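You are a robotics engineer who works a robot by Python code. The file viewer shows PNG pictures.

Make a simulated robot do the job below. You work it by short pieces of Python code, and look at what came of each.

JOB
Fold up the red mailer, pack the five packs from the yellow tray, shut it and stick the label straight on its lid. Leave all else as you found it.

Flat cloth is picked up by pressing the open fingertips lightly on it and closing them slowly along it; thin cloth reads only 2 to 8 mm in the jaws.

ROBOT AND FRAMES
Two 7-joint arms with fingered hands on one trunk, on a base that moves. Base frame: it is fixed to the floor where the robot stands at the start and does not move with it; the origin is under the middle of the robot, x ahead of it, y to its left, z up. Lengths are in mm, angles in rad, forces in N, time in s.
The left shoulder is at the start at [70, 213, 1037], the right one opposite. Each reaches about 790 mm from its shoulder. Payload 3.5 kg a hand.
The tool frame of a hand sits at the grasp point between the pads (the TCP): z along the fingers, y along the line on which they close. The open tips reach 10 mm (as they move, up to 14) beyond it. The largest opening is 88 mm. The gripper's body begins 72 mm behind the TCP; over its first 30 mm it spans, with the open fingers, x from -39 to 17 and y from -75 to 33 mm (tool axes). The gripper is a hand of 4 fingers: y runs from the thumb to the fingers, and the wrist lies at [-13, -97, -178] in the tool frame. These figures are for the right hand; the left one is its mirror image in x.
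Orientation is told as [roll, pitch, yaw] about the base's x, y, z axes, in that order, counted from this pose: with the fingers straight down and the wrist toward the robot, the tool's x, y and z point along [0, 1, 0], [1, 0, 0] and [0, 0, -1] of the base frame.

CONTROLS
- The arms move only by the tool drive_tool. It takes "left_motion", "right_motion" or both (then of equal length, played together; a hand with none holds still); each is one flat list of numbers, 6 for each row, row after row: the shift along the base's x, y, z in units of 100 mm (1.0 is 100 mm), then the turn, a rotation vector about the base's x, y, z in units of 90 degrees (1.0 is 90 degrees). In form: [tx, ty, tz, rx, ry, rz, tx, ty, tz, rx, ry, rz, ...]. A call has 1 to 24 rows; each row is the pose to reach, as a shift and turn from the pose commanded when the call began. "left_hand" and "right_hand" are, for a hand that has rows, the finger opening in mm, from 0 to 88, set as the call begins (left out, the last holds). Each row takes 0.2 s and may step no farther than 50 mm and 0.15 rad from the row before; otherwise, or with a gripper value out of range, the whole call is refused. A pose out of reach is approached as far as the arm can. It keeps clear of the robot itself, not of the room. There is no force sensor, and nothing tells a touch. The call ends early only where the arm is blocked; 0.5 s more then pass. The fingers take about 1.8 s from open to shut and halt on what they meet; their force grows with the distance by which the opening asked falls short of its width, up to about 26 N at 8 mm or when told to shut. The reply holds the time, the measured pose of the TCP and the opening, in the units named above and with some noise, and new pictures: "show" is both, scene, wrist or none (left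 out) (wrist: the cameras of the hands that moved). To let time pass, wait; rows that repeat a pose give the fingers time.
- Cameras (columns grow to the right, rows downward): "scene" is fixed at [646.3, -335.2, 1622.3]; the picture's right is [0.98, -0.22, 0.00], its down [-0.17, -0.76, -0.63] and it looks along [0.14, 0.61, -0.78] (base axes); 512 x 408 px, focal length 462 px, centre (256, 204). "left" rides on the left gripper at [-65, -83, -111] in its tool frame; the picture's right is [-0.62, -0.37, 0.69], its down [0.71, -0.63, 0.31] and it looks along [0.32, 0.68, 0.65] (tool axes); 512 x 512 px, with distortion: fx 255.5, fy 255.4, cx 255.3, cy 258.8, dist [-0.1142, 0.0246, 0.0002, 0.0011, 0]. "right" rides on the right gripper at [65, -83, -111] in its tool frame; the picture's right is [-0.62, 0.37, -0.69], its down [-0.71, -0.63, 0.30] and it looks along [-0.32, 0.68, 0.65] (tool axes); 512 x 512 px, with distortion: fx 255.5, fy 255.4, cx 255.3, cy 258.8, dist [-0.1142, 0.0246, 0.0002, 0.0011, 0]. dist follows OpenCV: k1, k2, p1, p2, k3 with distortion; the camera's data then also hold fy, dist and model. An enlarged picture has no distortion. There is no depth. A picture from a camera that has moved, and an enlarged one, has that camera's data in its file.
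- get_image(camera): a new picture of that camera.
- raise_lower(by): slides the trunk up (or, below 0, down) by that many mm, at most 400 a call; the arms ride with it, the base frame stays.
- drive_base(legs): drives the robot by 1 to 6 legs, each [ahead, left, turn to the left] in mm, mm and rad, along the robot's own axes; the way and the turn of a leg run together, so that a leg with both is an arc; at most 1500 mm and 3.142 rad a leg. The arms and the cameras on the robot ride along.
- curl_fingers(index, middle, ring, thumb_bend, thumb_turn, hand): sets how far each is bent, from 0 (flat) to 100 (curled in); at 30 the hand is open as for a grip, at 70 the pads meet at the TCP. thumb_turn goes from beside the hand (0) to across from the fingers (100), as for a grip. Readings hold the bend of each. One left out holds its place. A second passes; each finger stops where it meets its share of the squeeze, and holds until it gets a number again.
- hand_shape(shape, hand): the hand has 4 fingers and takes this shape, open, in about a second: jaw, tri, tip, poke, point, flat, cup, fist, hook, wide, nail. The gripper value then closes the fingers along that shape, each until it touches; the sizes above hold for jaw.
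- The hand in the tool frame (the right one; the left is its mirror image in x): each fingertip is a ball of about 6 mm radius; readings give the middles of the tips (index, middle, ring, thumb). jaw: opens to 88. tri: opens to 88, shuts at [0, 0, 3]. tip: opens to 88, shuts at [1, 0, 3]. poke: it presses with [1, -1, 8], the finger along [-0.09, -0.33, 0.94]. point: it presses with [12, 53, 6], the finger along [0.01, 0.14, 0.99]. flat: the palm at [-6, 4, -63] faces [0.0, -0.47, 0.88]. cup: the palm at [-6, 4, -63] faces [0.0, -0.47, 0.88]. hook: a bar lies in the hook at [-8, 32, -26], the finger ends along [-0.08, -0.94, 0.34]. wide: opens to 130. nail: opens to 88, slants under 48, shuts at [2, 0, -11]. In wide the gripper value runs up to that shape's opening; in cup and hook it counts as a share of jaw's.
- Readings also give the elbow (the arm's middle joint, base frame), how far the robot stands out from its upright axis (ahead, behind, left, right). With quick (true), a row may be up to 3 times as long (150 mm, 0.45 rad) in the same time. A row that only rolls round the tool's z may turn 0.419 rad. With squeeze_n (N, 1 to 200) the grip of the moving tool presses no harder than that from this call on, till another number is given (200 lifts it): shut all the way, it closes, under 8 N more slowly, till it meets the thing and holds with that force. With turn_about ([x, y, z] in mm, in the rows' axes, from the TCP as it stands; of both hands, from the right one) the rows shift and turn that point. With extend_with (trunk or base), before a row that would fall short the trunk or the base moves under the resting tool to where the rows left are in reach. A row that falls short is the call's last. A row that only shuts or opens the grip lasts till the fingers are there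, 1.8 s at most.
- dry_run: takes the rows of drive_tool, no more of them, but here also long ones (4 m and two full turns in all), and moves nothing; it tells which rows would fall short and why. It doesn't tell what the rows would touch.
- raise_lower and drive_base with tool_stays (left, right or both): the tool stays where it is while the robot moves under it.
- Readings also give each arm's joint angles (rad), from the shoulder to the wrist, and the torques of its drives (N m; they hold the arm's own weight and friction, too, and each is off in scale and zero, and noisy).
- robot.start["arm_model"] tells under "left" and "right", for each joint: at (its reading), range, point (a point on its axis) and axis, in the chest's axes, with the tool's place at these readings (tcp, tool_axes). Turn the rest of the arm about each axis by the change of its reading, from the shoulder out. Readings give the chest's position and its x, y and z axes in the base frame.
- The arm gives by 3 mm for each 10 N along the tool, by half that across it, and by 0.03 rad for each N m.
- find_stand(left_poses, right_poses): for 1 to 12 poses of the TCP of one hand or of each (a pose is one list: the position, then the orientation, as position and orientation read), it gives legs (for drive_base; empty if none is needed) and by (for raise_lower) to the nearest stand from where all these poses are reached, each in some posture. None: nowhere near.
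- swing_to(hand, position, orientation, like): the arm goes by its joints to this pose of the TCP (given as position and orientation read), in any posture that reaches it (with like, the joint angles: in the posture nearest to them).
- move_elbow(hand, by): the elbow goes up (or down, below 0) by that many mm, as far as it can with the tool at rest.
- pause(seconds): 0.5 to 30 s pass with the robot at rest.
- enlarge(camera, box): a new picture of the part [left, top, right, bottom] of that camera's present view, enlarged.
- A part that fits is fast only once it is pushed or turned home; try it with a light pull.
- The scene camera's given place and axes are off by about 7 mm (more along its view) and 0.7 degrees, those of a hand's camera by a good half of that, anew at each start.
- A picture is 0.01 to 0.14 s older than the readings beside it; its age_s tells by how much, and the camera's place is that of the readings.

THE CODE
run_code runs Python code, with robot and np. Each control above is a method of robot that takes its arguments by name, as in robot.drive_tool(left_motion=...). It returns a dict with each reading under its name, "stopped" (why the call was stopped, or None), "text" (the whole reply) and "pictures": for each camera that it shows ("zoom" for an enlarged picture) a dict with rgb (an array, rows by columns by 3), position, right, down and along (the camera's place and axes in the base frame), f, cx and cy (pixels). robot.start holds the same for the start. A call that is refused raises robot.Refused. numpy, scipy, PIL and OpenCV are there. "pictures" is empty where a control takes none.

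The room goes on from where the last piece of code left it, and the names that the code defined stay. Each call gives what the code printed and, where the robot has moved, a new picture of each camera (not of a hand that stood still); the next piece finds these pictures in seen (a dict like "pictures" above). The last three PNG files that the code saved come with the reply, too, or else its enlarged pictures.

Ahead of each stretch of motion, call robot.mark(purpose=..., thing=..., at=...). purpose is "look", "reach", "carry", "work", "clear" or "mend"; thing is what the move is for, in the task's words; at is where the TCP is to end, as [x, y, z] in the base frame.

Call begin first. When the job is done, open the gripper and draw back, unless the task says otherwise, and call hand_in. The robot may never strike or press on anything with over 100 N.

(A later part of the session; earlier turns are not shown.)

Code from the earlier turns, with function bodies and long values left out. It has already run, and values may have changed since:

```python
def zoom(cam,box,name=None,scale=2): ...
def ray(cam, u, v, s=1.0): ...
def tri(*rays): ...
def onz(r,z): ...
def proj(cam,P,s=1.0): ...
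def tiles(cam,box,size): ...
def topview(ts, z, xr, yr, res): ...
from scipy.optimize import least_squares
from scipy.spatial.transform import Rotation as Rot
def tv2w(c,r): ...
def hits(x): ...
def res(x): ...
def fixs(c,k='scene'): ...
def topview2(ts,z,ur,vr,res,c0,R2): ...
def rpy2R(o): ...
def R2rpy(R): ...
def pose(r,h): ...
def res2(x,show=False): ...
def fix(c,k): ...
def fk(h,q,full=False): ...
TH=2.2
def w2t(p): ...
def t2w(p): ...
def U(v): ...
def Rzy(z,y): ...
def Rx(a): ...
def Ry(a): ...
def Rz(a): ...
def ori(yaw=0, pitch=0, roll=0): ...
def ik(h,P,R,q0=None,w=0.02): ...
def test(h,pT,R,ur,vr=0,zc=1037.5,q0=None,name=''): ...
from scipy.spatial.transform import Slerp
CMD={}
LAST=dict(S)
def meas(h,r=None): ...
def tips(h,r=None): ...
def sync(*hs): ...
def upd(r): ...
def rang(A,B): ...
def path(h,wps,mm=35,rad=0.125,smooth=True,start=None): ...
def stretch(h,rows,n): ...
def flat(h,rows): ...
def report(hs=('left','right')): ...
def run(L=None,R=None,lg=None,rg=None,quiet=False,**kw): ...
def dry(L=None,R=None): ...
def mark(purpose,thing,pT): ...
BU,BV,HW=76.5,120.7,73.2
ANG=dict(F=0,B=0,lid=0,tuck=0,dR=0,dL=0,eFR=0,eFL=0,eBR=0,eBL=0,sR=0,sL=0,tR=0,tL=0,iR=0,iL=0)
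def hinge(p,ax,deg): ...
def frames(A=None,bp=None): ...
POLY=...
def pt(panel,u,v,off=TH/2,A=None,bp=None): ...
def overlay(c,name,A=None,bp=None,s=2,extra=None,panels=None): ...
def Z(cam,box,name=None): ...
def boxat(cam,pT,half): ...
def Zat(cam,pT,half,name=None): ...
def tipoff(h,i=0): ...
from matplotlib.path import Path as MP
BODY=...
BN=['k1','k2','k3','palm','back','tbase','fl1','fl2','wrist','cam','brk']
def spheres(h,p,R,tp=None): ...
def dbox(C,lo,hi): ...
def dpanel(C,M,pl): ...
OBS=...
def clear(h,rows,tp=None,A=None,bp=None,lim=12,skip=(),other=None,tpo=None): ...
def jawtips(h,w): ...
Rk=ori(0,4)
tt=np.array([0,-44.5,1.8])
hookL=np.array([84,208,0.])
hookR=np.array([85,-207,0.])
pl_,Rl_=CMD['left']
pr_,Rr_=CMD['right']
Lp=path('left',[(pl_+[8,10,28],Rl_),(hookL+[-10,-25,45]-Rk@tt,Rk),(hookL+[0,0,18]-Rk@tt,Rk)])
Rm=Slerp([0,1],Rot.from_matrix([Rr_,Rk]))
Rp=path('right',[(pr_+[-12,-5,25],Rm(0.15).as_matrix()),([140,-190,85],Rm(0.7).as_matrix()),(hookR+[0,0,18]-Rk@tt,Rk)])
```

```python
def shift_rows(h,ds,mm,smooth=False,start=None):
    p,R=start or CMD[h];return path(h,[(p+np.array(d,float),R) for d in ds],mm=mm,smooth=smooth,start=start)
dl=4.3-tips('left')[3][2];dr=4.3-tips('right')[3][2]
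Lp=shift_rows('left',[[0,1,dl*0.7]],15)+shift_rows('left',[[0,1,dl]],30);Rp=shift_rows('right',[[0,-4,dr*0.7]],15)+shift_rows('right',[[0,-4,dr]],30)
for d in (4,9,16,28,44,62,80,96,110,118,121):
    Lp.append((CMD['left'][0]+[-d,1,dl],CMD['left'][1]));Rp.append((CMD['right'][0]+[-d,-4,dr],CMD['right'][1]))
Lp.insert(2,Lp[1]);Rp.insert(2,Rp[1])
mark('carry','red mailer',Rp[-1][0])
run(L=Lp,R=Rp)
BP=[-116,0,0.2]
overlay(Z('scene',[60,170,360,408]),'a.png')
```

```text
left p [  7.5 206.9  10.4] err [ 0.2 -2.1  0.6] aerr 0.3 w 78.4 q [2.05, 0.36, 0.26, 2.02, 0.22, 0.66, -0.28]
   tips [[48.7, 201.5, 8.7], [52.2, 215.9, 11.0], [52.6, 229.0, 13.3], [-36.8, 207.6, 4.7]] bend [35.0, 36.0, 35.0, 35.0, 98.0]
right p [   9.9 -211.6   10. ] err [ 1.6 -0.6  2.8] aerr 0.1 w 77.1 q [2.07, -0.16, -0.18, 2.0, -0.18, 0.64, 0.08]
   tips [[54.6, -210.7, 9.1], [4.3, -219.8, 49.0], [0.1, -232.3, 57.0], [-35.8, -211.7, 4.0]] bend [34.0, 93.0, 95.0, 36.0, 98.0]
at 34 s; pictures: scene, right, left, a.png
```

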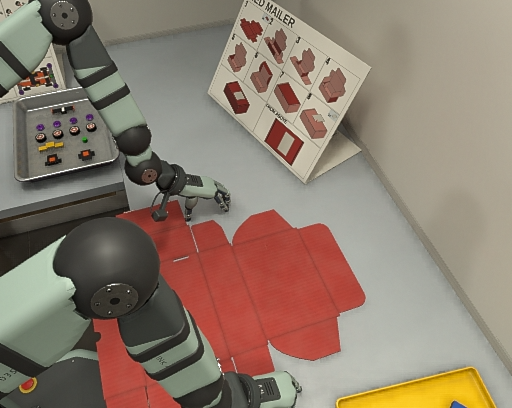

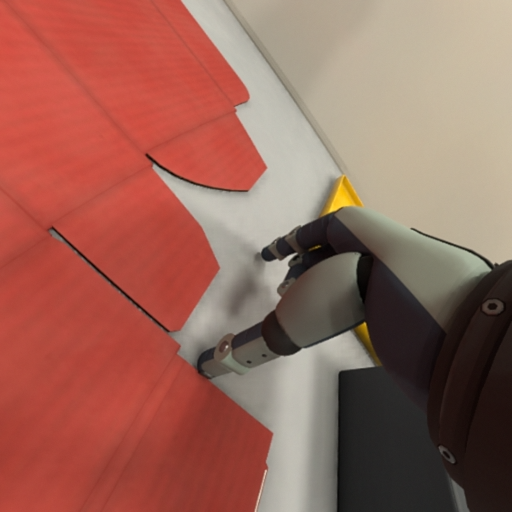

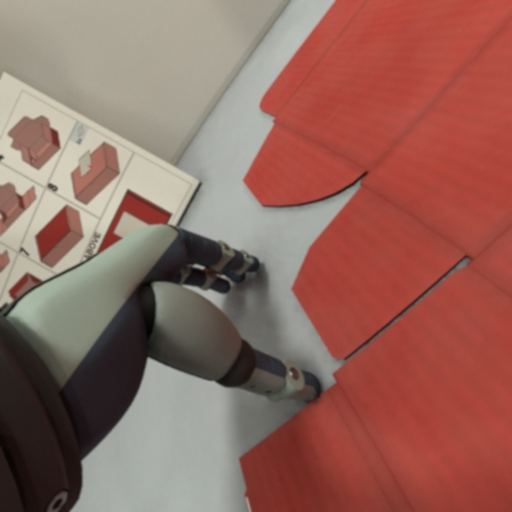

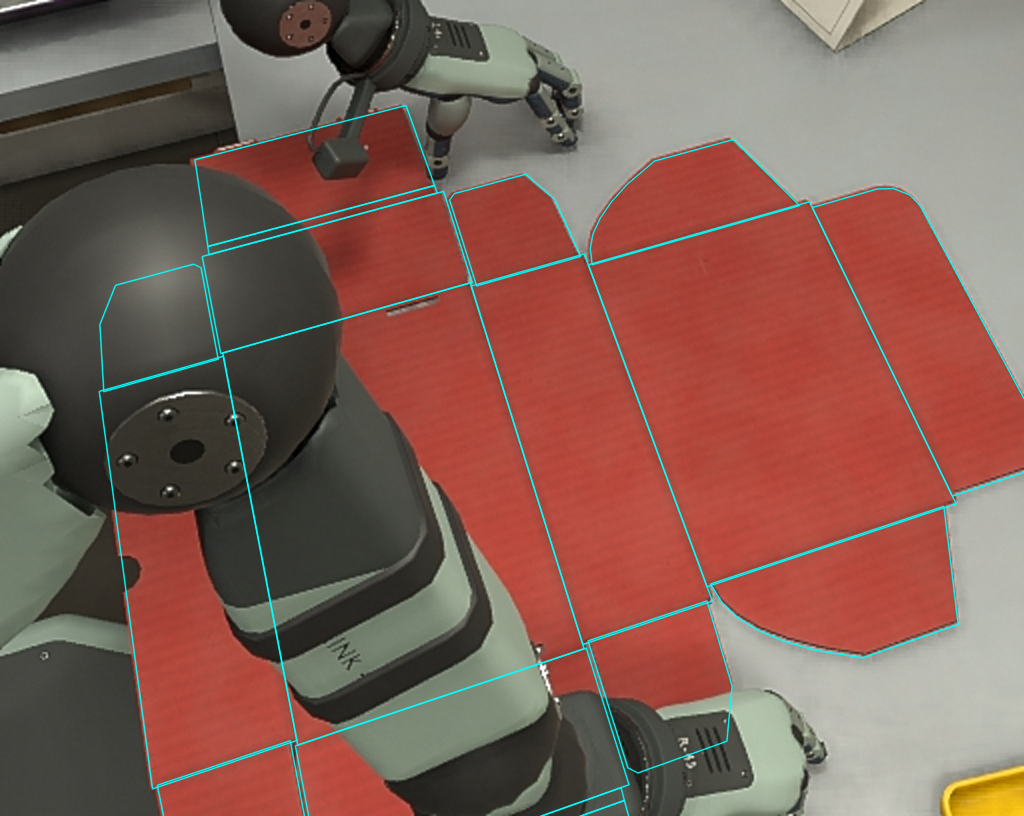

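```python
ft=np.array([-9,90,-15.])
for ur in (-495,-560,-605):
    print(ur)
    test('left',[-135,20,9],ori(-20,10),ur,zc=1130,name='hold')
    R3=ori(90,5);q=test('right',np.array([100,-190,9])-R3@ft,R3,ur,zc=1130,name='lid0')
    q=test('right',np.array([100,-115,9])-R3@ft,R3,ur,zc=1130,name='lid1',q0=q)
    q=test('right',np.array([-30,-115,140])-R3@ft,R3,ur,zc=1130,name='lid2',q0=q)
    q=test('right',np.array([-105,-115,125])-R3@ft,R3,ur,zc=1130,name='lid3',q0=q)
    R3=ori(50,0);q=test('right',np.array([-255,-70,-8])-R3@ft,R3,ur,zc=1130,name='front')
```

```text
-495
hold       e0.0 a0.0 m0.20 [1.81, -0.2, 0.74, 2.29, 1.18, 1.06, 0.64] elb [-146.   134.1  397.8] wr [-249.3   75.1  167.3]
lid0       e0.5 a0.1 m0.17 [1.29, 0.37, 0.77, 0.2, -0.0, -1.42, -2.03] elb [-162.  -302.5  252.5] wr [ 102.8 -390.   155.2]
lid1       e0.0 a0.0 m0.64 [1.48, 0.41, 0.67, 0.67, -0.09, -1.1, -1.86] elb [-153.  -313.6  300.6] wr [ 103.7 -315.3  155. ]
lid2       e0.0 a0.0 m0.73 [2.24, 0.78, 0.42, 1.76, 0.14, -0.73, -1.92] elb [-240.9 -413.5  462.7] wr [ -26.3 -315.3  286. ]
lid3       e0.0 a0.0 m0.45 [2.33, 1.01, 0.42, 2.06, 0.34, -0.55, -2.05] elb [-288.1 -456.2  445.9] wr [-101.3 -315.3  271. ]
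front      e27.8 a4.4 m0.00 [1.24, 0.78, 0.08, 2.51, -1.14, 0.61, -2.62] elb [-237.1 -419.3  253.5] wr [-363.  -231.5  121.6]
-560
hold       e0.0 a0.0 m0.33 [1.95, -0.07, 0.58, 2.13, 0.52, 0.93, 0.02] elb [-211.4  175.1  434.7] wr [-249.3   75.   167.3]
lid0       e29.9 a8.5 m0.16 [1.32, 0.34, 0.77, 0.2, 0.0, -1.28, -2.01] elb [-221.6 -292.9  259.3] wr [  48.6 -372.2  170.1]
lid1       e21.9 a6.2 m0.16 [1.32, 0.23, 0.77, 0.2, 0.0, -1.24, -1.92] elb [-214.8 -259.9  257.1] wr [  62.2 -306.3  165.5]
lid2       e0.0 a0.0 m0.91 [2.06, 0.66, 0.53, 1.44, 0.1, -0.89, -1.88] elb [-267.9 -383.1  441.3] wr [ -26.3 -315.3  286. ]
lid3       e0.0 a0.0 m0.72 [2.22, 0.8, 0.41, 1.8, 0.13, -0.69, -1.95] elb [-306.2 -416.7  457.2] wr [-101.3 -315.3  271. ]
front      e6.8 a1.0 m0.00 [1.65, 0.55, -0.02, 2.51, -0.89, 0.73, -2.09] elb [-240.  -368.   340.5] wr [-366.4 -218.3  148.5]
-605
hold       e0.0 a0.0 m0.32 [1.98, -0.08, 0.48, 1.99, 0.32, 0.79, -0.12] elb [-259.   174.2  442.4] wr [-249.3   75.   167.3]
lid0       e51.5 a14.3 m0.16 [1.34, 0.32, 0.77, 0.2, 0.0, -1.18, -2.0] elb [-263.8 -287.   262.9] wr [   9.2 -360.3  177.3]
lid1       e44.0 a12.1 m0.16 [1.33, 0.21, 0.77, 0.2, 0.0, -1.14, -1.92] elb [-257.9 -255.6  260.9] wr [  21.  -297.8  173.1]
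lid2       e0.0 a0.0 m0.96 [1.93, 0.56, 0.58, 1.15, 0.04, -1.03, -1.83] elb [-287.1 -355.7  418.4] wr [ -26.3 -315.3  286. ]
lid3       e0.0 a0.0 m0.85 [2.12, 0.69, 0.43, 1.58, 0.02, -0.8, -1.87] elb [-323.6 -391.9  449.7] wr [-101.3 -315.3  271. ]
front      e0.0 a0.0 m0.07 [1.82, 0.47, 0.01, 2.44, -0.67, 0.69, -1.76] elb [-275.3 -345.9  387.2] wr [-372.2 -215.5  154.9]
at 34 s; pictures: none, as the robot has not moved
```

```python
pl_,Rl_=CMD['left'];pr_,Rr_=CMD['right']
RH=ori(-15,0);tl=jawtips('left',88)
holdp=np.array([-116-66,25,0])-RH@tl[3];holdp[2]=20
Lp=path('left',[(pl_+[2,-5,18],Rl_),([-70,110,45],ori(-8,2)),(holdp,RH)])
Rp=path('right',[(pr_+[2,0,18],Rr_),([45,-255,55],ori(65,5))])
clear('left',Lp,tp=tl);clear('right',Rp);dry(L=Lp,R=Rp)
mark('reach','red mailer',holdp)
run(L=Lp,R=Rp,lg=88)
r=upd(robot.hand_shape(shape='flat',hand='right'));report(['right']);print(LAST['right_fingertips'])
```

```text
left 8 rows; near: {'table': (10.8, 'm1', 7), 'base': (8.6, 'm1', 7)}
right 10 rows; near: {}
10 rows: every row is in reach
left fingertips at the last pose, as now bent (base frame): [[602.0, 75.0, 796.0], [606.0, 89.0, 798.0], [609.0, 103.0, 800.0], [517.0, 94.0, 798.0]]
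right fingertips at the last pose, as now bent (base frame): [[783.0, -116.0, 837.0], [774.0, -166.0, 875.0], [786.0, -174.0, 883.0], [754.0, -201.0, 831.0]]
left p [-133.4   10.3   20.3] err [-0.2 -1.6  0.3] aerr 0.3 w 86.9 q [2.01, -0.22, 0.77, 2.26, 0.92, 0.72, 0.53]
   tips [[-87.9, -7.1, 17.2], [-82.8, 6.4, 16.7], [-78.7, 19.1, 18.6], [-183.2, 22.2, 19.1]] bend [31.0, 30.0, 29.0, 30.0, 97.0]
right p [  45.  -254.3   55.6] err [-0.   0.7  0.6] aerr 0.3 w 79.3 q [1.93, 0.24, -0.46, 1.31, -1.15, -0.25, -0.97]
   tips [[63.1, -213.4, 55.7], [49.8, -263.7, 94.4], [59.3, -272.9, 102.4], [25.6, -295.0, 48.2]] bend [34.0, 93.0, 95.0, 33.0, 98.0]
right p [  45.1 -254.2   55.6] err [0.1 0.8 0.6] aerr 0.3 w 0.0 q [1.93, 0.24, -0.46, 1.31, -1.15, -0.25, -0.97]
   tips [[69.1, -182.4, 78.7], [89.8, -180.6, 76.4], [100.8, -199.2, 75.0], [24.8, -201.3, 96.4]] bend [3.0, 2.0, 8.0, 34.0, 21.0]
[[8.7, 77.0, -16.1], [-9.3, 87.2, -13.0], [-27.1, 74.9, -12.7], [40.9, 42.9, -36.9]]
at 38 s; pictures: scene, right, left
```

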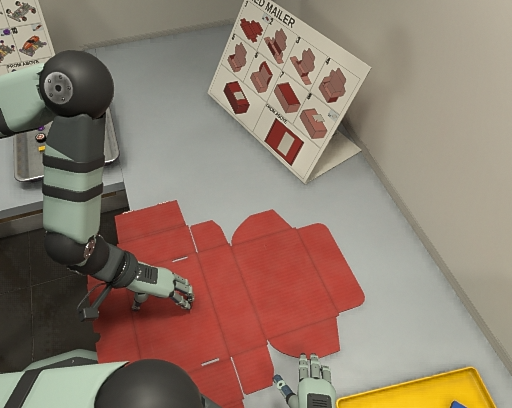

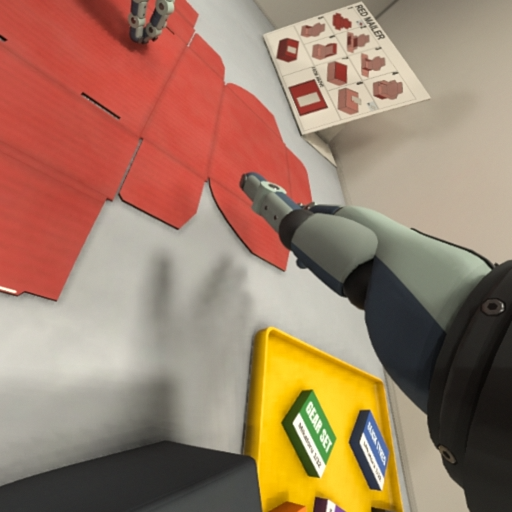

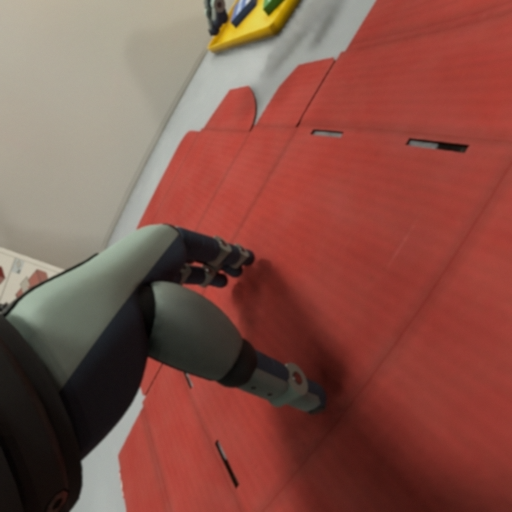

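```python
def rot_about(pose_,c,R): p,Q=pose_;c=np.array(c,float);return (c+R@(p-c),R@Q)
p,R=CMD['left']
HOLD=(np.array([p[0],p[1],8.0]),R)
Lp=path('left',[HOLD],mm=5)
Lp+=[rot_about(HOLD,[-157,0,0],Ry(-a)) for a in (3,6,9,12)]
mark('work','red mailer',Lp[-1][0])
run(L=Lp);print(LAST['left_joint torques'])
Zat('right',[60,-130,10],110,'a.png');overlay(Z('scene',[90,180,390,408]),'b.png')
```

```text
left p [-135.6   10.    13.9] err [-0.2 -1.9  1.1] aerr 1.8 w 81.1 q [1.84, -0.4, 0.76, 2.25, 1.39, 0.89, 0.98]
   tips [[-90.5, -7.7, 18.9], [-85.2, 5.8, 19.3], [-81.4, 18.5, 21.9], [-183.9, 24.9, 4.0]] bend [31.0, 30.0, 29.0, 36.0, 97.0]
[10.07, 1.7, 2.11, -0.59, 0.7, 0.39, -0.02]
at 41 s; pictures: scene, left, a.png, b.png
```

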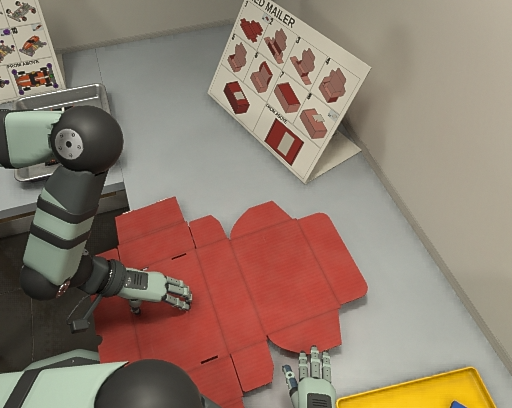

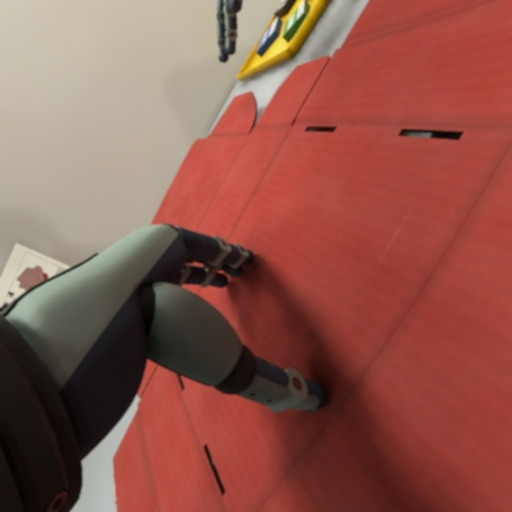

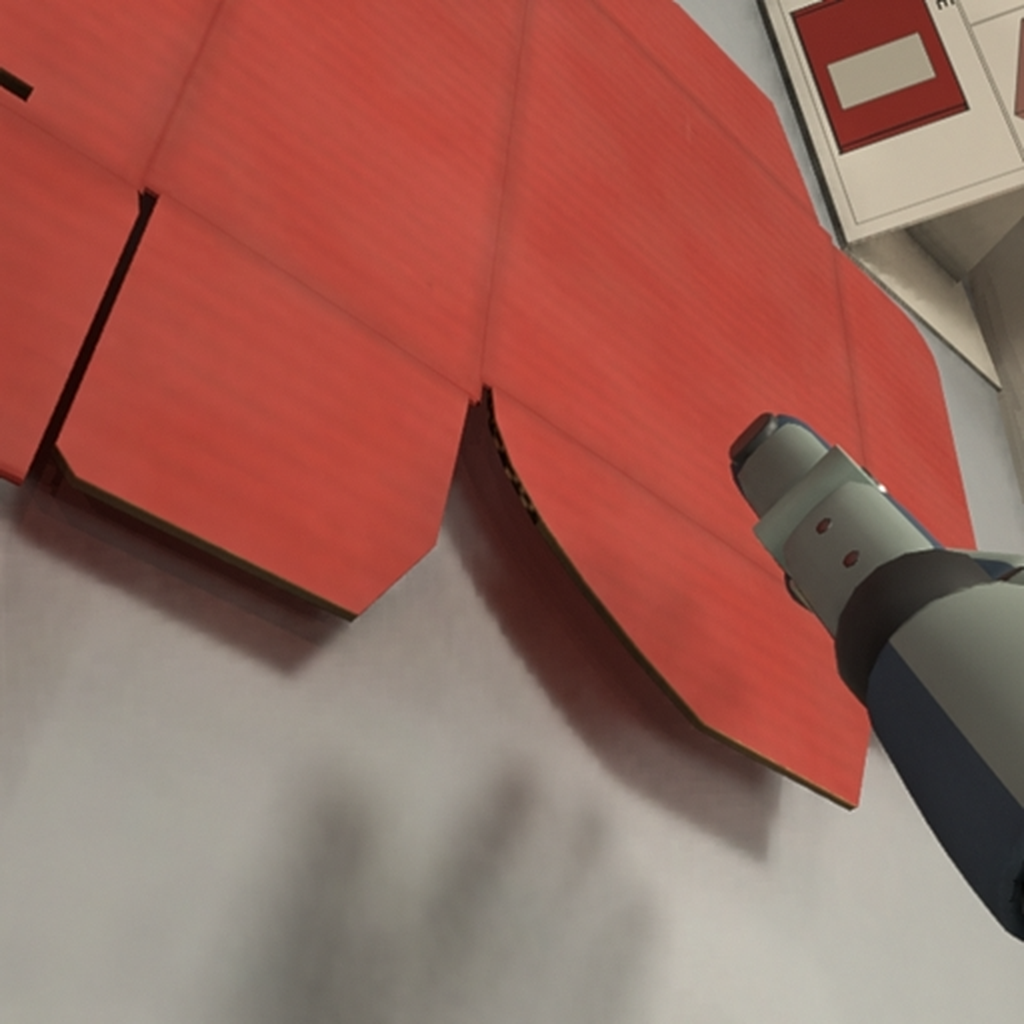

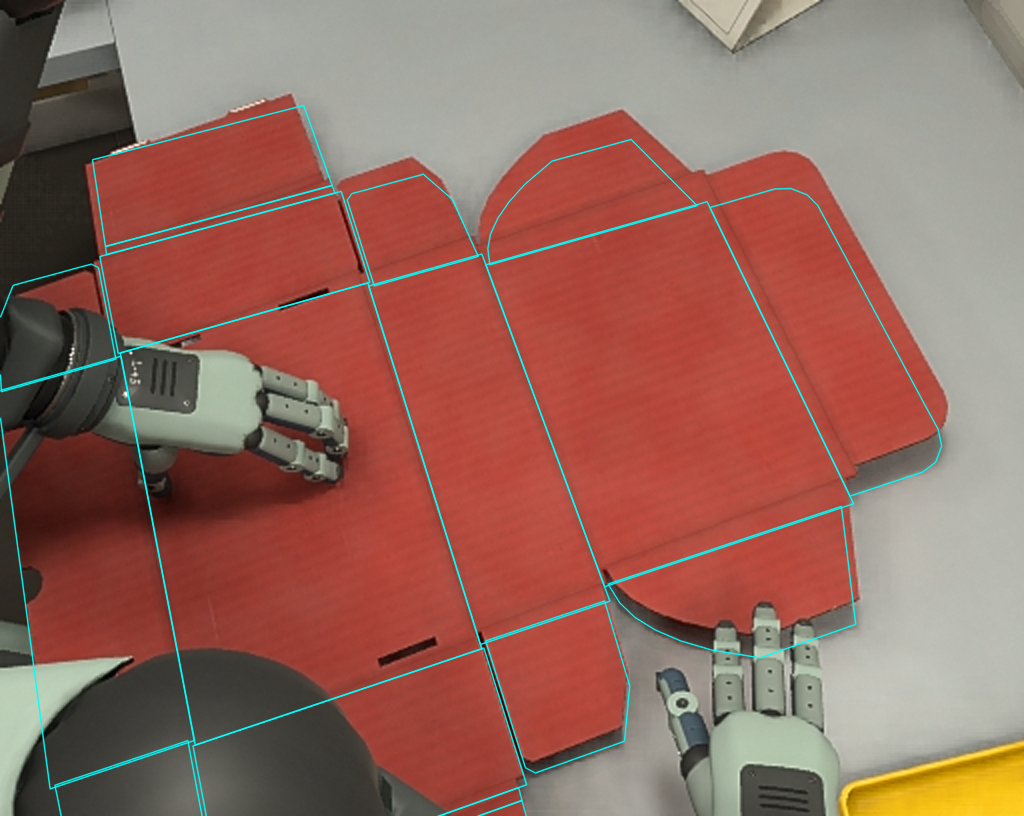

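```python
cs=Z('scene',[90,180,390,408]);cr=Zat('right',[60,-130,10],110)
def T3(*obs):
    p,e=tri(*[ray(c,*uv,2) for c,uv in obs]);return w2t(p),e
for n,a,b in [('dust far',(858,598),(852,806)),('dust mid',(780,633),(700,721)),('ear',(625,727),(355,616)),('hinge',(606,570),(487,386))]:
    print(n,T3((cs,a),(cr,b)))
Zat('left',tips('right')[1]+[0,-20,20],60,'a.png');
```

```text
dust far (array([ 152.9, -169.5,   32.1]), [0.6, 0.6])
dust mid (array([ 106.7, -167.9,   23.6]), [3.4, 3.4])
ear (array([  16.4, -188.3,   20.2]), [0.4, 0.4])
hinge (array([  34.9, -109. ,   22.4]), [0.1, 0.1])
at 43 s; pictures: a.png
```

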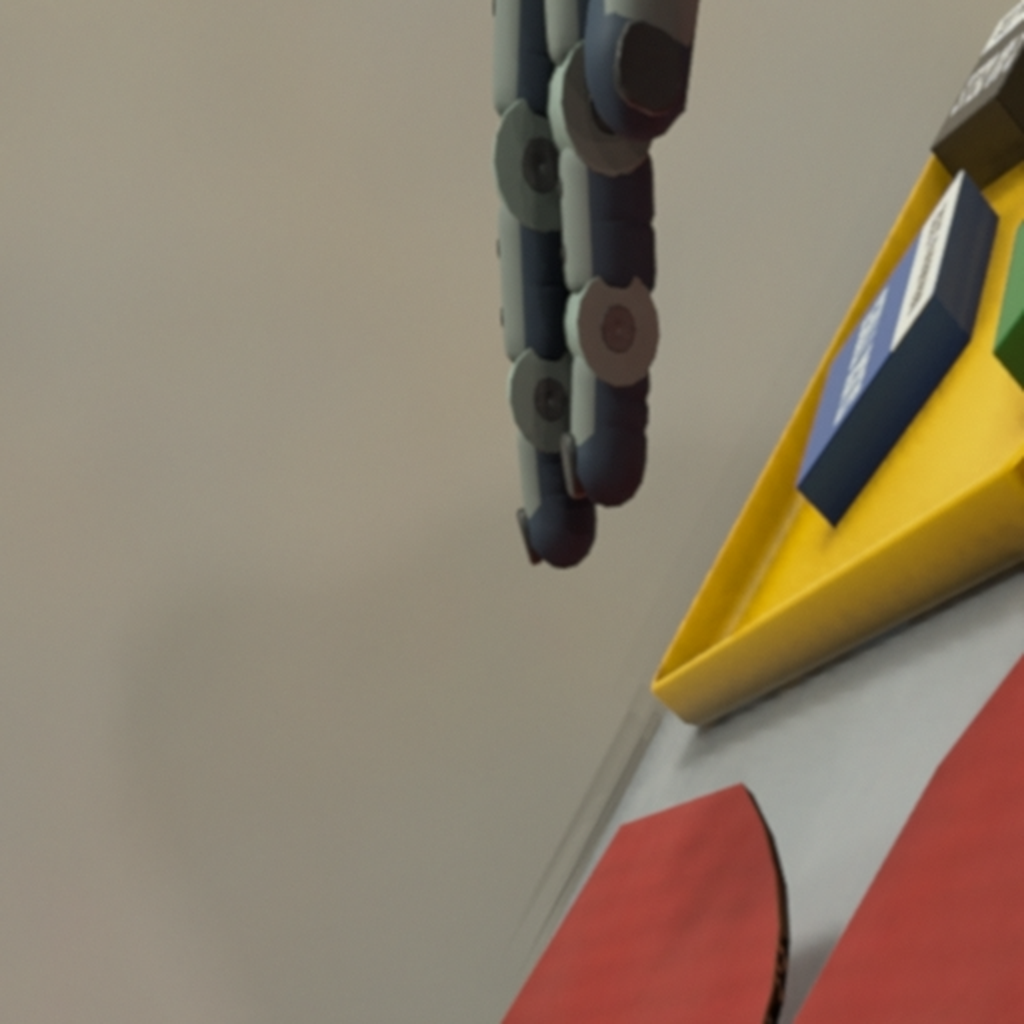

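```python
mark('reach','red mailer',CMD['right'][0])
r=upd(robot.curl_fingers(thumb_bend=95,thumb_turn=30,hand='right'));report(['right']);print(LAST['right_fingertips'])
Zat('scene',tips('right')[0],50,'a.png');
```

```text
right p [  45.  -253.8   55.6] err [0.  1.2 0.6] aerr 0.3 w 43.2 q [1.92, 0.24, -0.45, 1.31, -1.14, -0.25, -0.97]
   tips [[69.4, -180.3, 80.5], [90.0, -178.9, 78.4], [102.7, -193.1, 83.5], [23.1, -214.8, 92.6]] bend [1.0, 0.0, 0.0, 99.0, 26.0]
[[9.1, 78.9, -17.8], [-9.0, 88.6, -14.8], [-26.5, 81.6, -20.6], [36.5, 29.3, -34.4]]
at 45 s; pictures: scene, right, left, a.png
```

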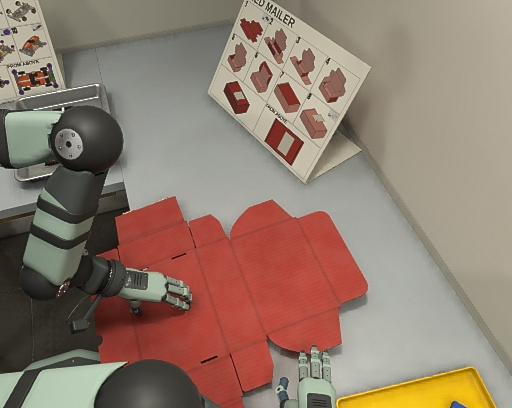

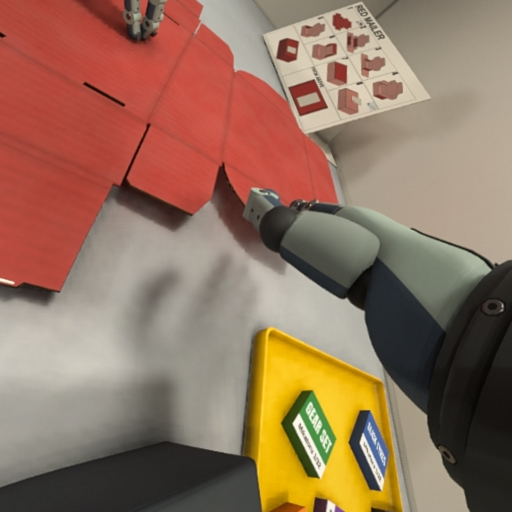

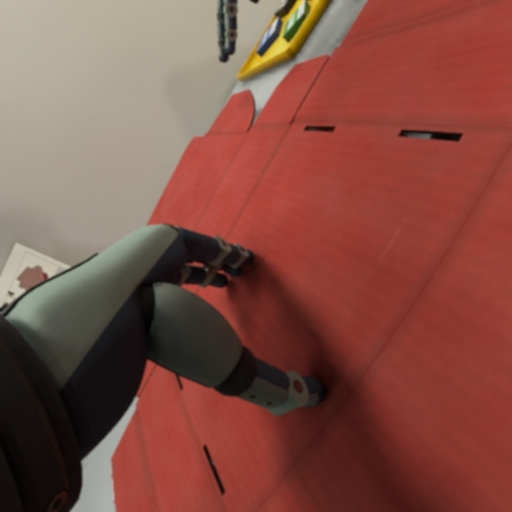

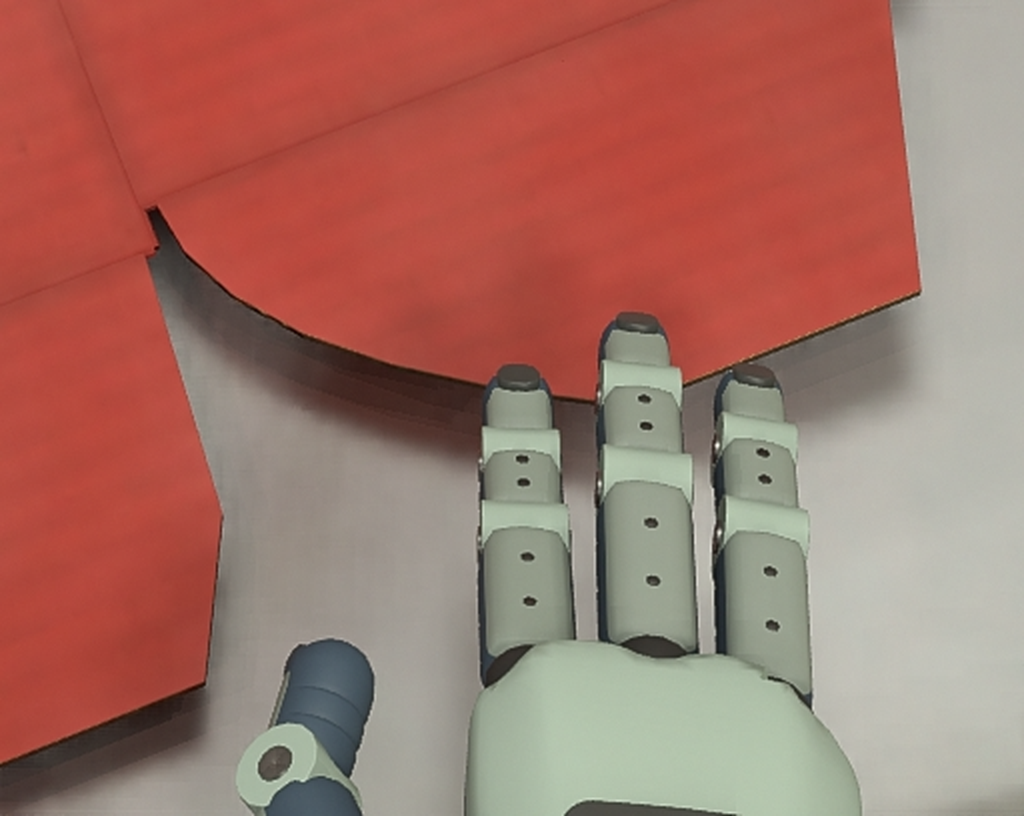

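```python
FT=np.array(LAST['right_fingertips']);fm=FT[1]
def tp_pose(tip,R,off): return (np.array(tip,float)-R@off,R)
def lidtip(th,r,v,off):
    a=np.radians(th);return np.array([BP[0]+BU+r*np.cos(a)+off*np.sin(a),v,TH/2+r*np.sin(a)-off*np.cos(a)])
W1=[tp_pose([102,-192,45],ori(68,6),fm),tp_pose([108,-184,13],ori(70,8),fm),tp_pose([116,-150,11],ori(72,9),fm)]
keys=[(22,155,-138,24,75,14),(40,155,-128,24,80,20),(60,155,-122,22,87,22),(80,155,-120,22,95,22),(100,155,-120,22,102,20),(115,155,-120,20,105,15)]
W2=[tp_pose(lidtip(th,r,v,off),ori(y,pt_),fm) for th,r,v,off,y,pt_ in keys]
Rp1=path('right',W1,mm=20)
clear('right',Rp1,A=dict(B=10))
for w,k in zip(W2,keys):
    clear('right',[w],A=dict(B=k[0]),lim=10,other=HOLD);test('right',w[0],w[1],-492,zc=1130)
dry(R=Rp1+path('right',W2,start=Rp1[-1]))
tl=np.array(LAST['left_fingertips']);tl[3]=[0.3,-49.6,1.5]
HOLD2=rot_about(HOLD,HOLD[0]+HOLD[1]@tl[1],Rz(-15)@Ry(3)@Rz(15));HOLD2=(HOLD2[0]+[0,0,4.3-(HOLD2[0]+HOLD2[1]@tl[1])[2]],HOLD2[1])
print(HOLD2[0]+tl@HOLD2[1].T)
for th in (110,120,130): clear('left',[HOLD2],tp=tl,A=dict(B=th),lim=25,skip=('base','table','F'))
```

```text
right 6 rows; near: {'printer': (-13.8, 'fl1', 3), 'dR': (-4.9, 'm0.6', 5), 'table': (5.0, 'm1', 5)}
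right 1 rows; near: {'printer': (7.4, 'cam', 0), 'dR': (-7.6, 'i0.6', 0)}
           e0.0 a0.0 m0.42 [1.5, 0.44, 0.14, 0.72, -1.05, -0.65, -1.01] elb [-158.4 -335.   302.5] wr [  60.  -350.8  150.3]
right 1 rows; near: {'dR': (-8.2, 'i0.6', 0)}
           e0.0 a0.0 m0.50 [1.58, 0.53, 0.32, 0.87, -0.97, -0.81, -1.18] elb [-166.  -355.9  324. ] wr [  58.3 -355.1  172.2]
right 1 rows; near: {'dR': (-8.9, 'i0.6', 0)}
           e0.0 a0.0 m0.54 [1.73, 0.59, 0.31, 1.08, -0.92, -0.9, -1.29] elb [-174.3 -371.4  362.8] wr [  48.5 -354.8  206.1]
right 1 rows; near: {'dR': (-3.6, 'i0.6', 0)}
           e0.0 a0.0 m0.47 [1.87, 0.59, 0.19, 1.22, -1.0, -0.96, -1.33] elb [-179.7 -373.6  395.4] wr [  33.  -351.8  231.7]
right 1 rows; near: {'dR': (-1.0, 'i1', 0)}
           e0.0 a0.0 m0.52 [2.03, 0.57, 0.05, 1.44, -0.95, -0.97, -1.49] elb [-188.5 -370.6  434.7] wr [   6.7 -344.2  247.4]
right 1 rows; near: {'dR': (-0.8, 'i1', 0)}
           e0.0 a0.0 m0.59 [2.18, 0.47, -0.12, 1.67, -0.87, -0.89, -1.67] elb [-195.1 -351.2  476. ] wr [ -26.  -332.8  259.6]
14 rows: every row is in reach
right fingertips at the last pose, as now bent (base frame): [[609.0, -55.0, 934.0], [623.0, -38.0, 933.0], [642.0, -39.0, 935.0], [602.0, -112.0, 934.0]]
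[[ -87.8   -5.6    5. ]
 [ -82.6    7.9    4.3]
 [ -78.4   20.5    6.2]
 [-180.8   25.    11.6]]
left 1 rows; near: {'B': (23.8, 'r0.33', 0), 'lid': (22.6, 'k3', 0)}
left 1 rows; near: {'B': (11.7, 'r0.33', 0), 'lid': (3.6, 'palm', 0), 'tuck': (9.9, 'wrist', 0)}
left 1 rows; near: {'B': (-1.0, 'r0.33', 0), 'lid': (-25.5, 'fl2', 0), 'tuck': (-35.0, 'wrist', 0)}
at 47 s; pictures: scene
```

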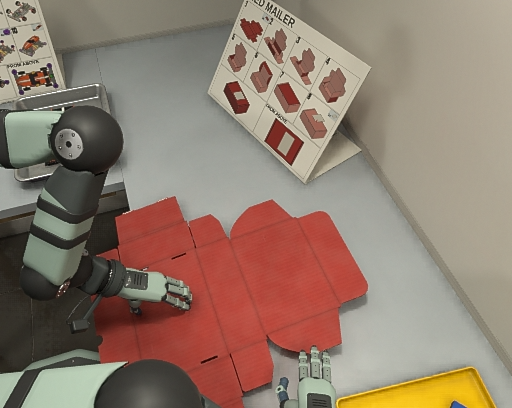

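```python
OBS['printer']=([-70,-465,0],[40,-336,76])
W1=[tp_pose([104,-190,45],ori(74,1),fm),tp_pose([110,-184,13],ori(77,0),fm),tp_pose([116,-150,11],ori(77,3),fm)]
keys=[(14,155,-145,24,78,7),(25,155,-136,26,80,14),(40,155,-128,26,82,20),(60,155,-122,24,87,22),(80,155,-120,22,95,22),(100,155,-120,22,102,20),(112,155,-120,20,105,15)]
W2=[tp_pose(lidtip(th,r,v,off),ori(y,pt_),fm) for th,r,v,off,y,pt_ in keys]
Rp1=path('right',W1,mm=18)
Rp2=path('right',W2[:4],start=Rp1[-1],mm=16)
clear('right',Rp1+Rp2,skip=list(POLY),lim=20);dry(R=Rp1+Rp2)
mark('reach','red mailer',Rp1[-1][0])
run(R=Rp1)
Z('scene',[90,180,390,408],'a.png');
```

```text
right 15 rows; near: {'printer': (5.5, 'cam', 7), 'table': (4.5, 'm1', 5), 'tray': (14.6, 'tbase', 7)}
15 rows: every row is in reach
right fingertips at the last pose, as now bent (base frame): [[749.0, -35.0, 906.0], [768.0, -24.0, 907.0], [786.0, -31.0, 908.0], [725.0, -88.0, 900.0]]
right p [  87.2 -235.    -7.2] err [-0.3 -1.6  1.2] aerr 0.1 w 43.2 q [1.48, 0.34, -0.11, 0.53, -1.14, -0.63, -0.81]
   tips [[95.3, -155.8, 15.4], [115.7, -151.5, 12.0], [131.1, -162.6, 17.5], [58.7, -199.3, 27.6]] bend [0.0, 0.0, 0.0, 100.0, 27.0]
at 52 s; pictures: scene, right, a.png
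```

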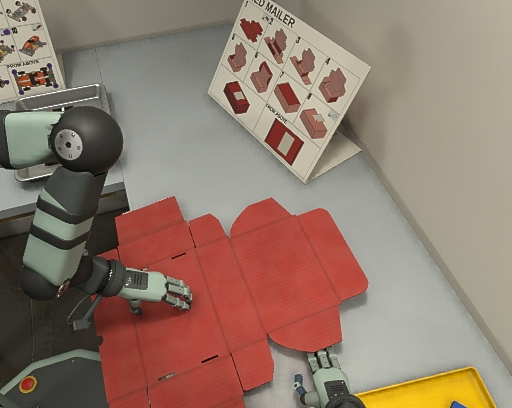

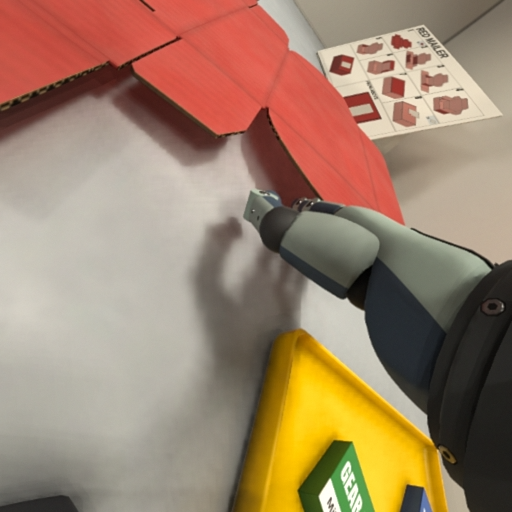

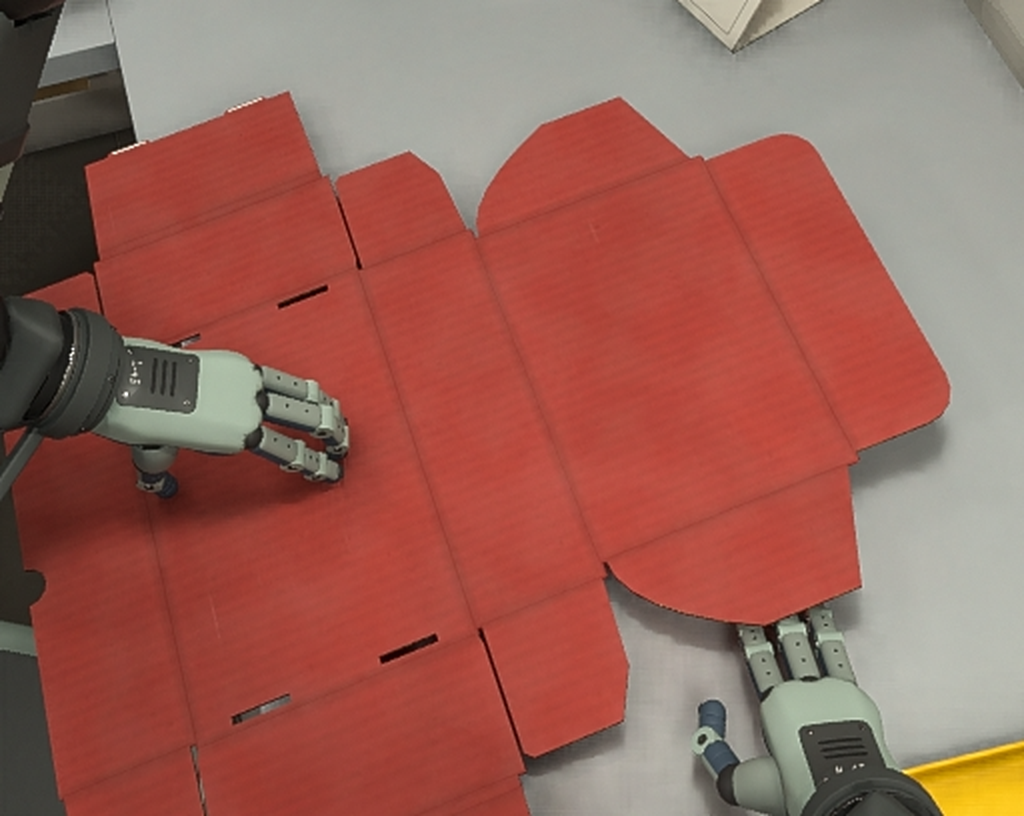

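```python
def pad(rows,n): return rows+[rows[-1]]*(n-len(rows))
Lp=path('left',[HOLD2],rad=0.07,mm=5)
Rp=[CMD['right']]*1+Rp2
mark('work','red mailer',Rp[-1][0])
run(L=pad(Lp,len(Rp)),R=Rp);print(LAST['left_joint torques'],LAST['right_joint torques'])
overlay(Z('scene',[90,150,390,390]),'a.png',A=dict(B=62))
```

```text
left p [-130.    11.8   14.2] err [ 3.  -0.   3.7] aerr 0.7 w 87.2 q [1.9, -0.06, 0.85, 2.2, 0.96, 0.68, 0.34]
   tips [[-84.7, -5.4, 8.3], [-79.7, 8.2, 7.5], [-75.5, 20.9, 9.3], [-178.4, 24.5, 16.4]] bend [31.0, 30.0, 29.0, 30.0, 97.0]
right p [  46.5 -198.2   76.2] err [ 0.7 -0.2 -0.2] aerr 0.3 w 43.6 q [1.67, 0.52, 0.19, 0.92, -1.19, -0.83, -1.07]
   tips [[39.8, -130.5, 125.2], [59.8, -122.4, 123.3], [76.8, -132.0, 126.0], [11.8, -181.1, 118.5]] bend [0.0, 0.0, 0.0, 100.0, 27.0]
[8.54, -0.76, 3.67, 0.49, -1.03, -0.65, 0.0] [14.53, -0.02, 2.84, -3.68, -0.99, 0.24, 0.06]
at 55 s; pictures: scene, right, left, a.png
```

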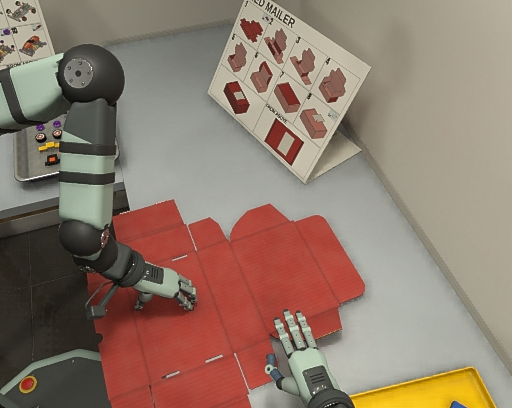

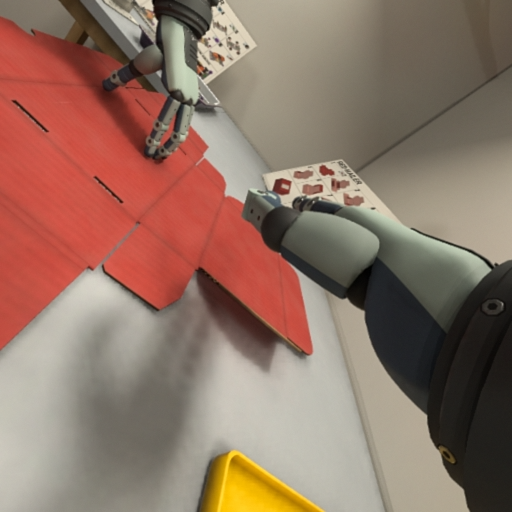

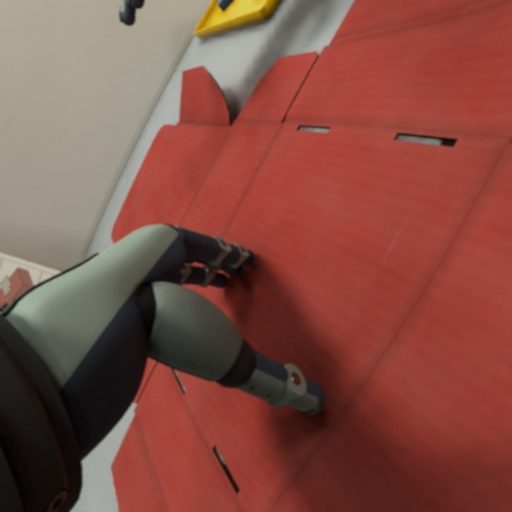

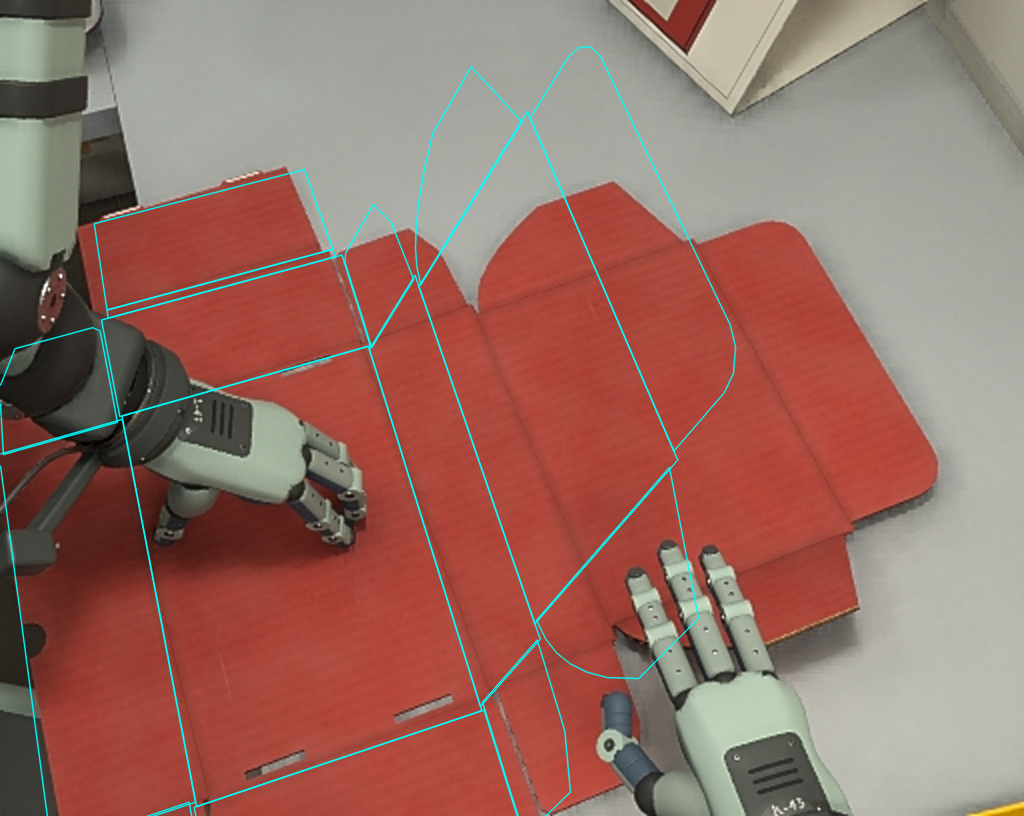

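```python
def fit(obs,free,pose_=True,apply=True,prior=0.02):
    global BP
    x0=np.array((list(BP) if pose_ else [])+[ANG[k] for k in free],float)
    def un(x): return (dict(zip(free,x[3:])),list(x[:3])) if pose_ else (dict(zip(free,x)),BP)
    def f(x,show=False):
        A,bp=un(x);F=frames(A,bp);r=[]
        for o_ in obs:
            c,(k,u,v),uv=o_[:3];P=t2w((F[k]@[u,v,TH/2+(o_[3] if len(o_)>3 else 0),1])[:3]);o,d=ray(c,*uv,2);e=np.cross(P-o,d);r+=list(e)
            if show: print('  ',k,u,v,'%.1f'%np.linalg.norm(e),end=';')
        return np.r_[r,prior*(x-x0)]
    s=least_squares(f,x0);f(s.x,True);A,bp=un(s.x);print();print('pose',np.round(bp,1),{k:round(float(v),1) for k,v in A.items()})
    if apply: ANG.update(A);BP=bp
cs=Z('scene',[90,150,390,390]);cr=Z('right',[0,60,340,400],'a.png');cl=Z('left',[90,30,350,290],'b.png')
```

```text
at 55 s; pictures: a.png, b.png
```

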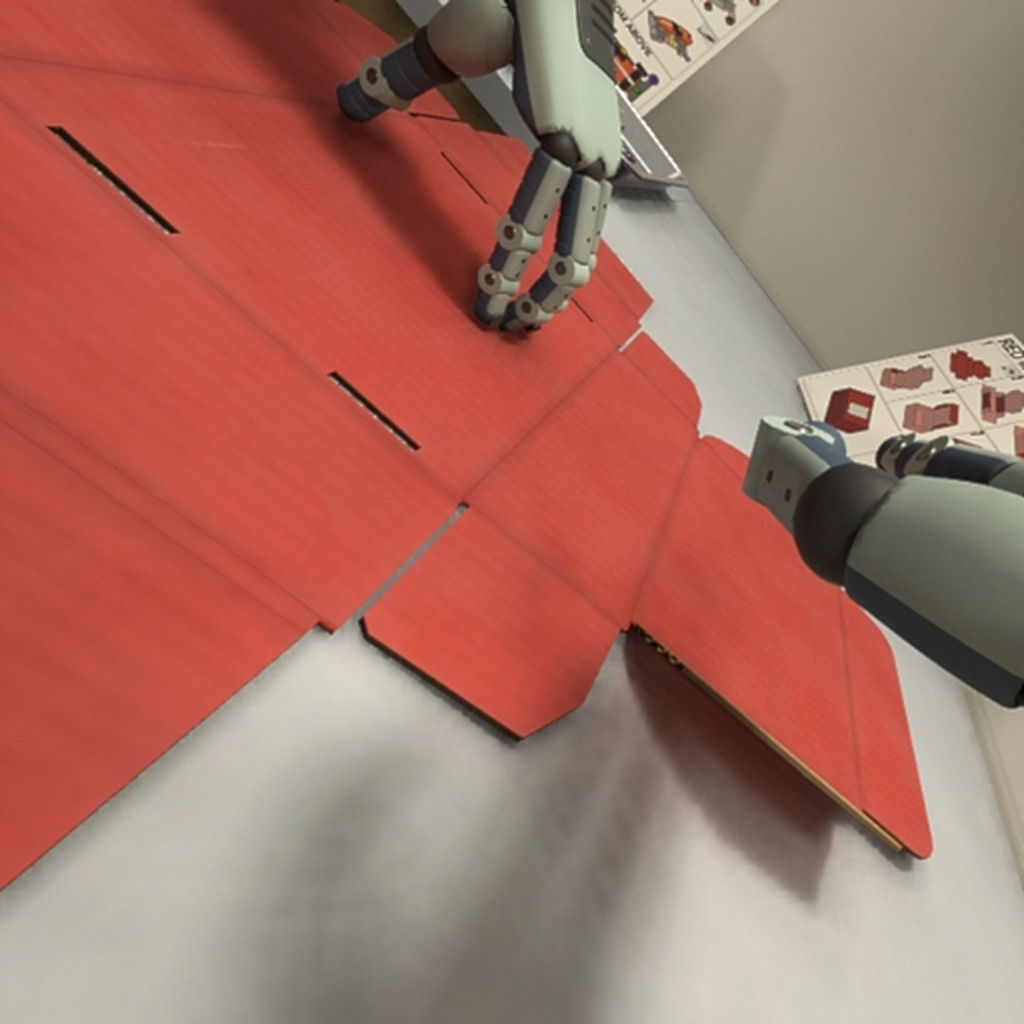

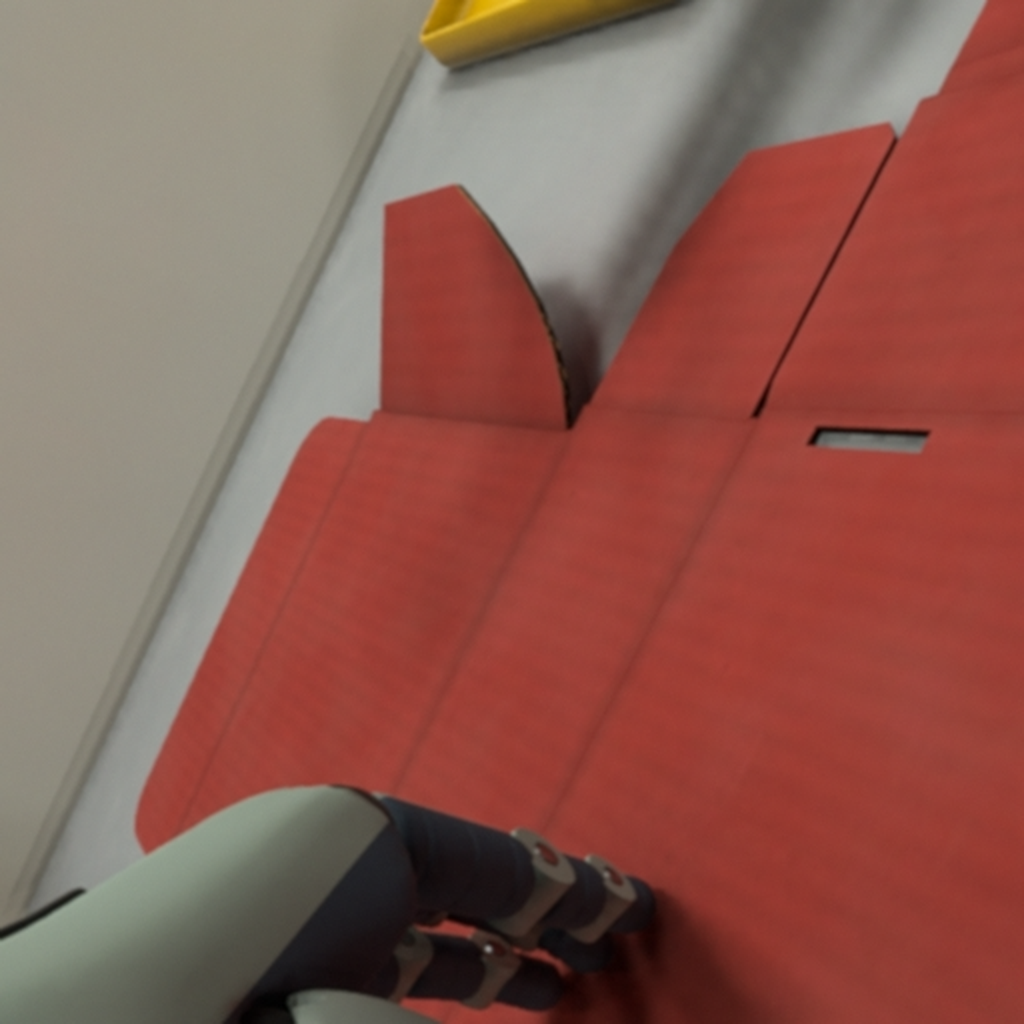

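```python
t2=TH/2
fit([(cs,('iL',70.8,271.6),(286,167),t2),(cs,('iL',-70.8,271.6),(78,228),t2),(cs,('base',40.5,-114.2),(424,708),t2),(cs,('base',-40.5,-114.2),(275,764),t2),
 (cs,('dL',270,173),(612,182),t2),(cs,('lid',298.7,-109.8),(855,528),t2),(cs,('dR',270,-173),(858,606),t2),(cs,('eBL',131.7,190),(409,229),t2),
 (cr,('base',40.5,-114.2),(375,411),t2),(cr,('sR',77.7,-194),(332,631),t2),(cr,('eBR',131.7,-190),(521,737),t2),(cr,('dR',270,-173),(902,846),t2),
 (cl,('dR',270,-173),(385,207),t2),(cl,('dR',214.5,-173),(457,185),t2),(cl,('lid',298.7,-109.8),(375,412),t2),(cl,('base',40.5,-114.2),(870,440),t2),(cl,('eBR',131.7,-190),(747,154),t2)],['B','lid','dR'])
```

```text
iL 70.8 271.6 0.5;   iL -70.8 271.6 1.0;   base 40.5 -114.2 0.9;   base -40.5 -114.2 1.6;   dL 270 173 1.6;   lid 298.7 -109.8 1.1;   dR 270 -173 0.6;   eBL 131.7 190 0.5;   base 40.5 -114.2 0.4;   sR 77.7 -194 1.6;   eBR 131.7 -190 0.7;   dR 270 -173 1.7;   dR 270 -173 0.1;   dR 214.5 -173 0.4;   lid 298.7 -109.8 0.6;   base 40.5 -114.2 1.7;   eBR 131.7 -190 0.3;
pose [-114.     1.1    2.9] {'B': 3.4, 'lid': -1.0, 'dR': 32.9}
at 55 s; pictures: none, as the robot has not moved
```

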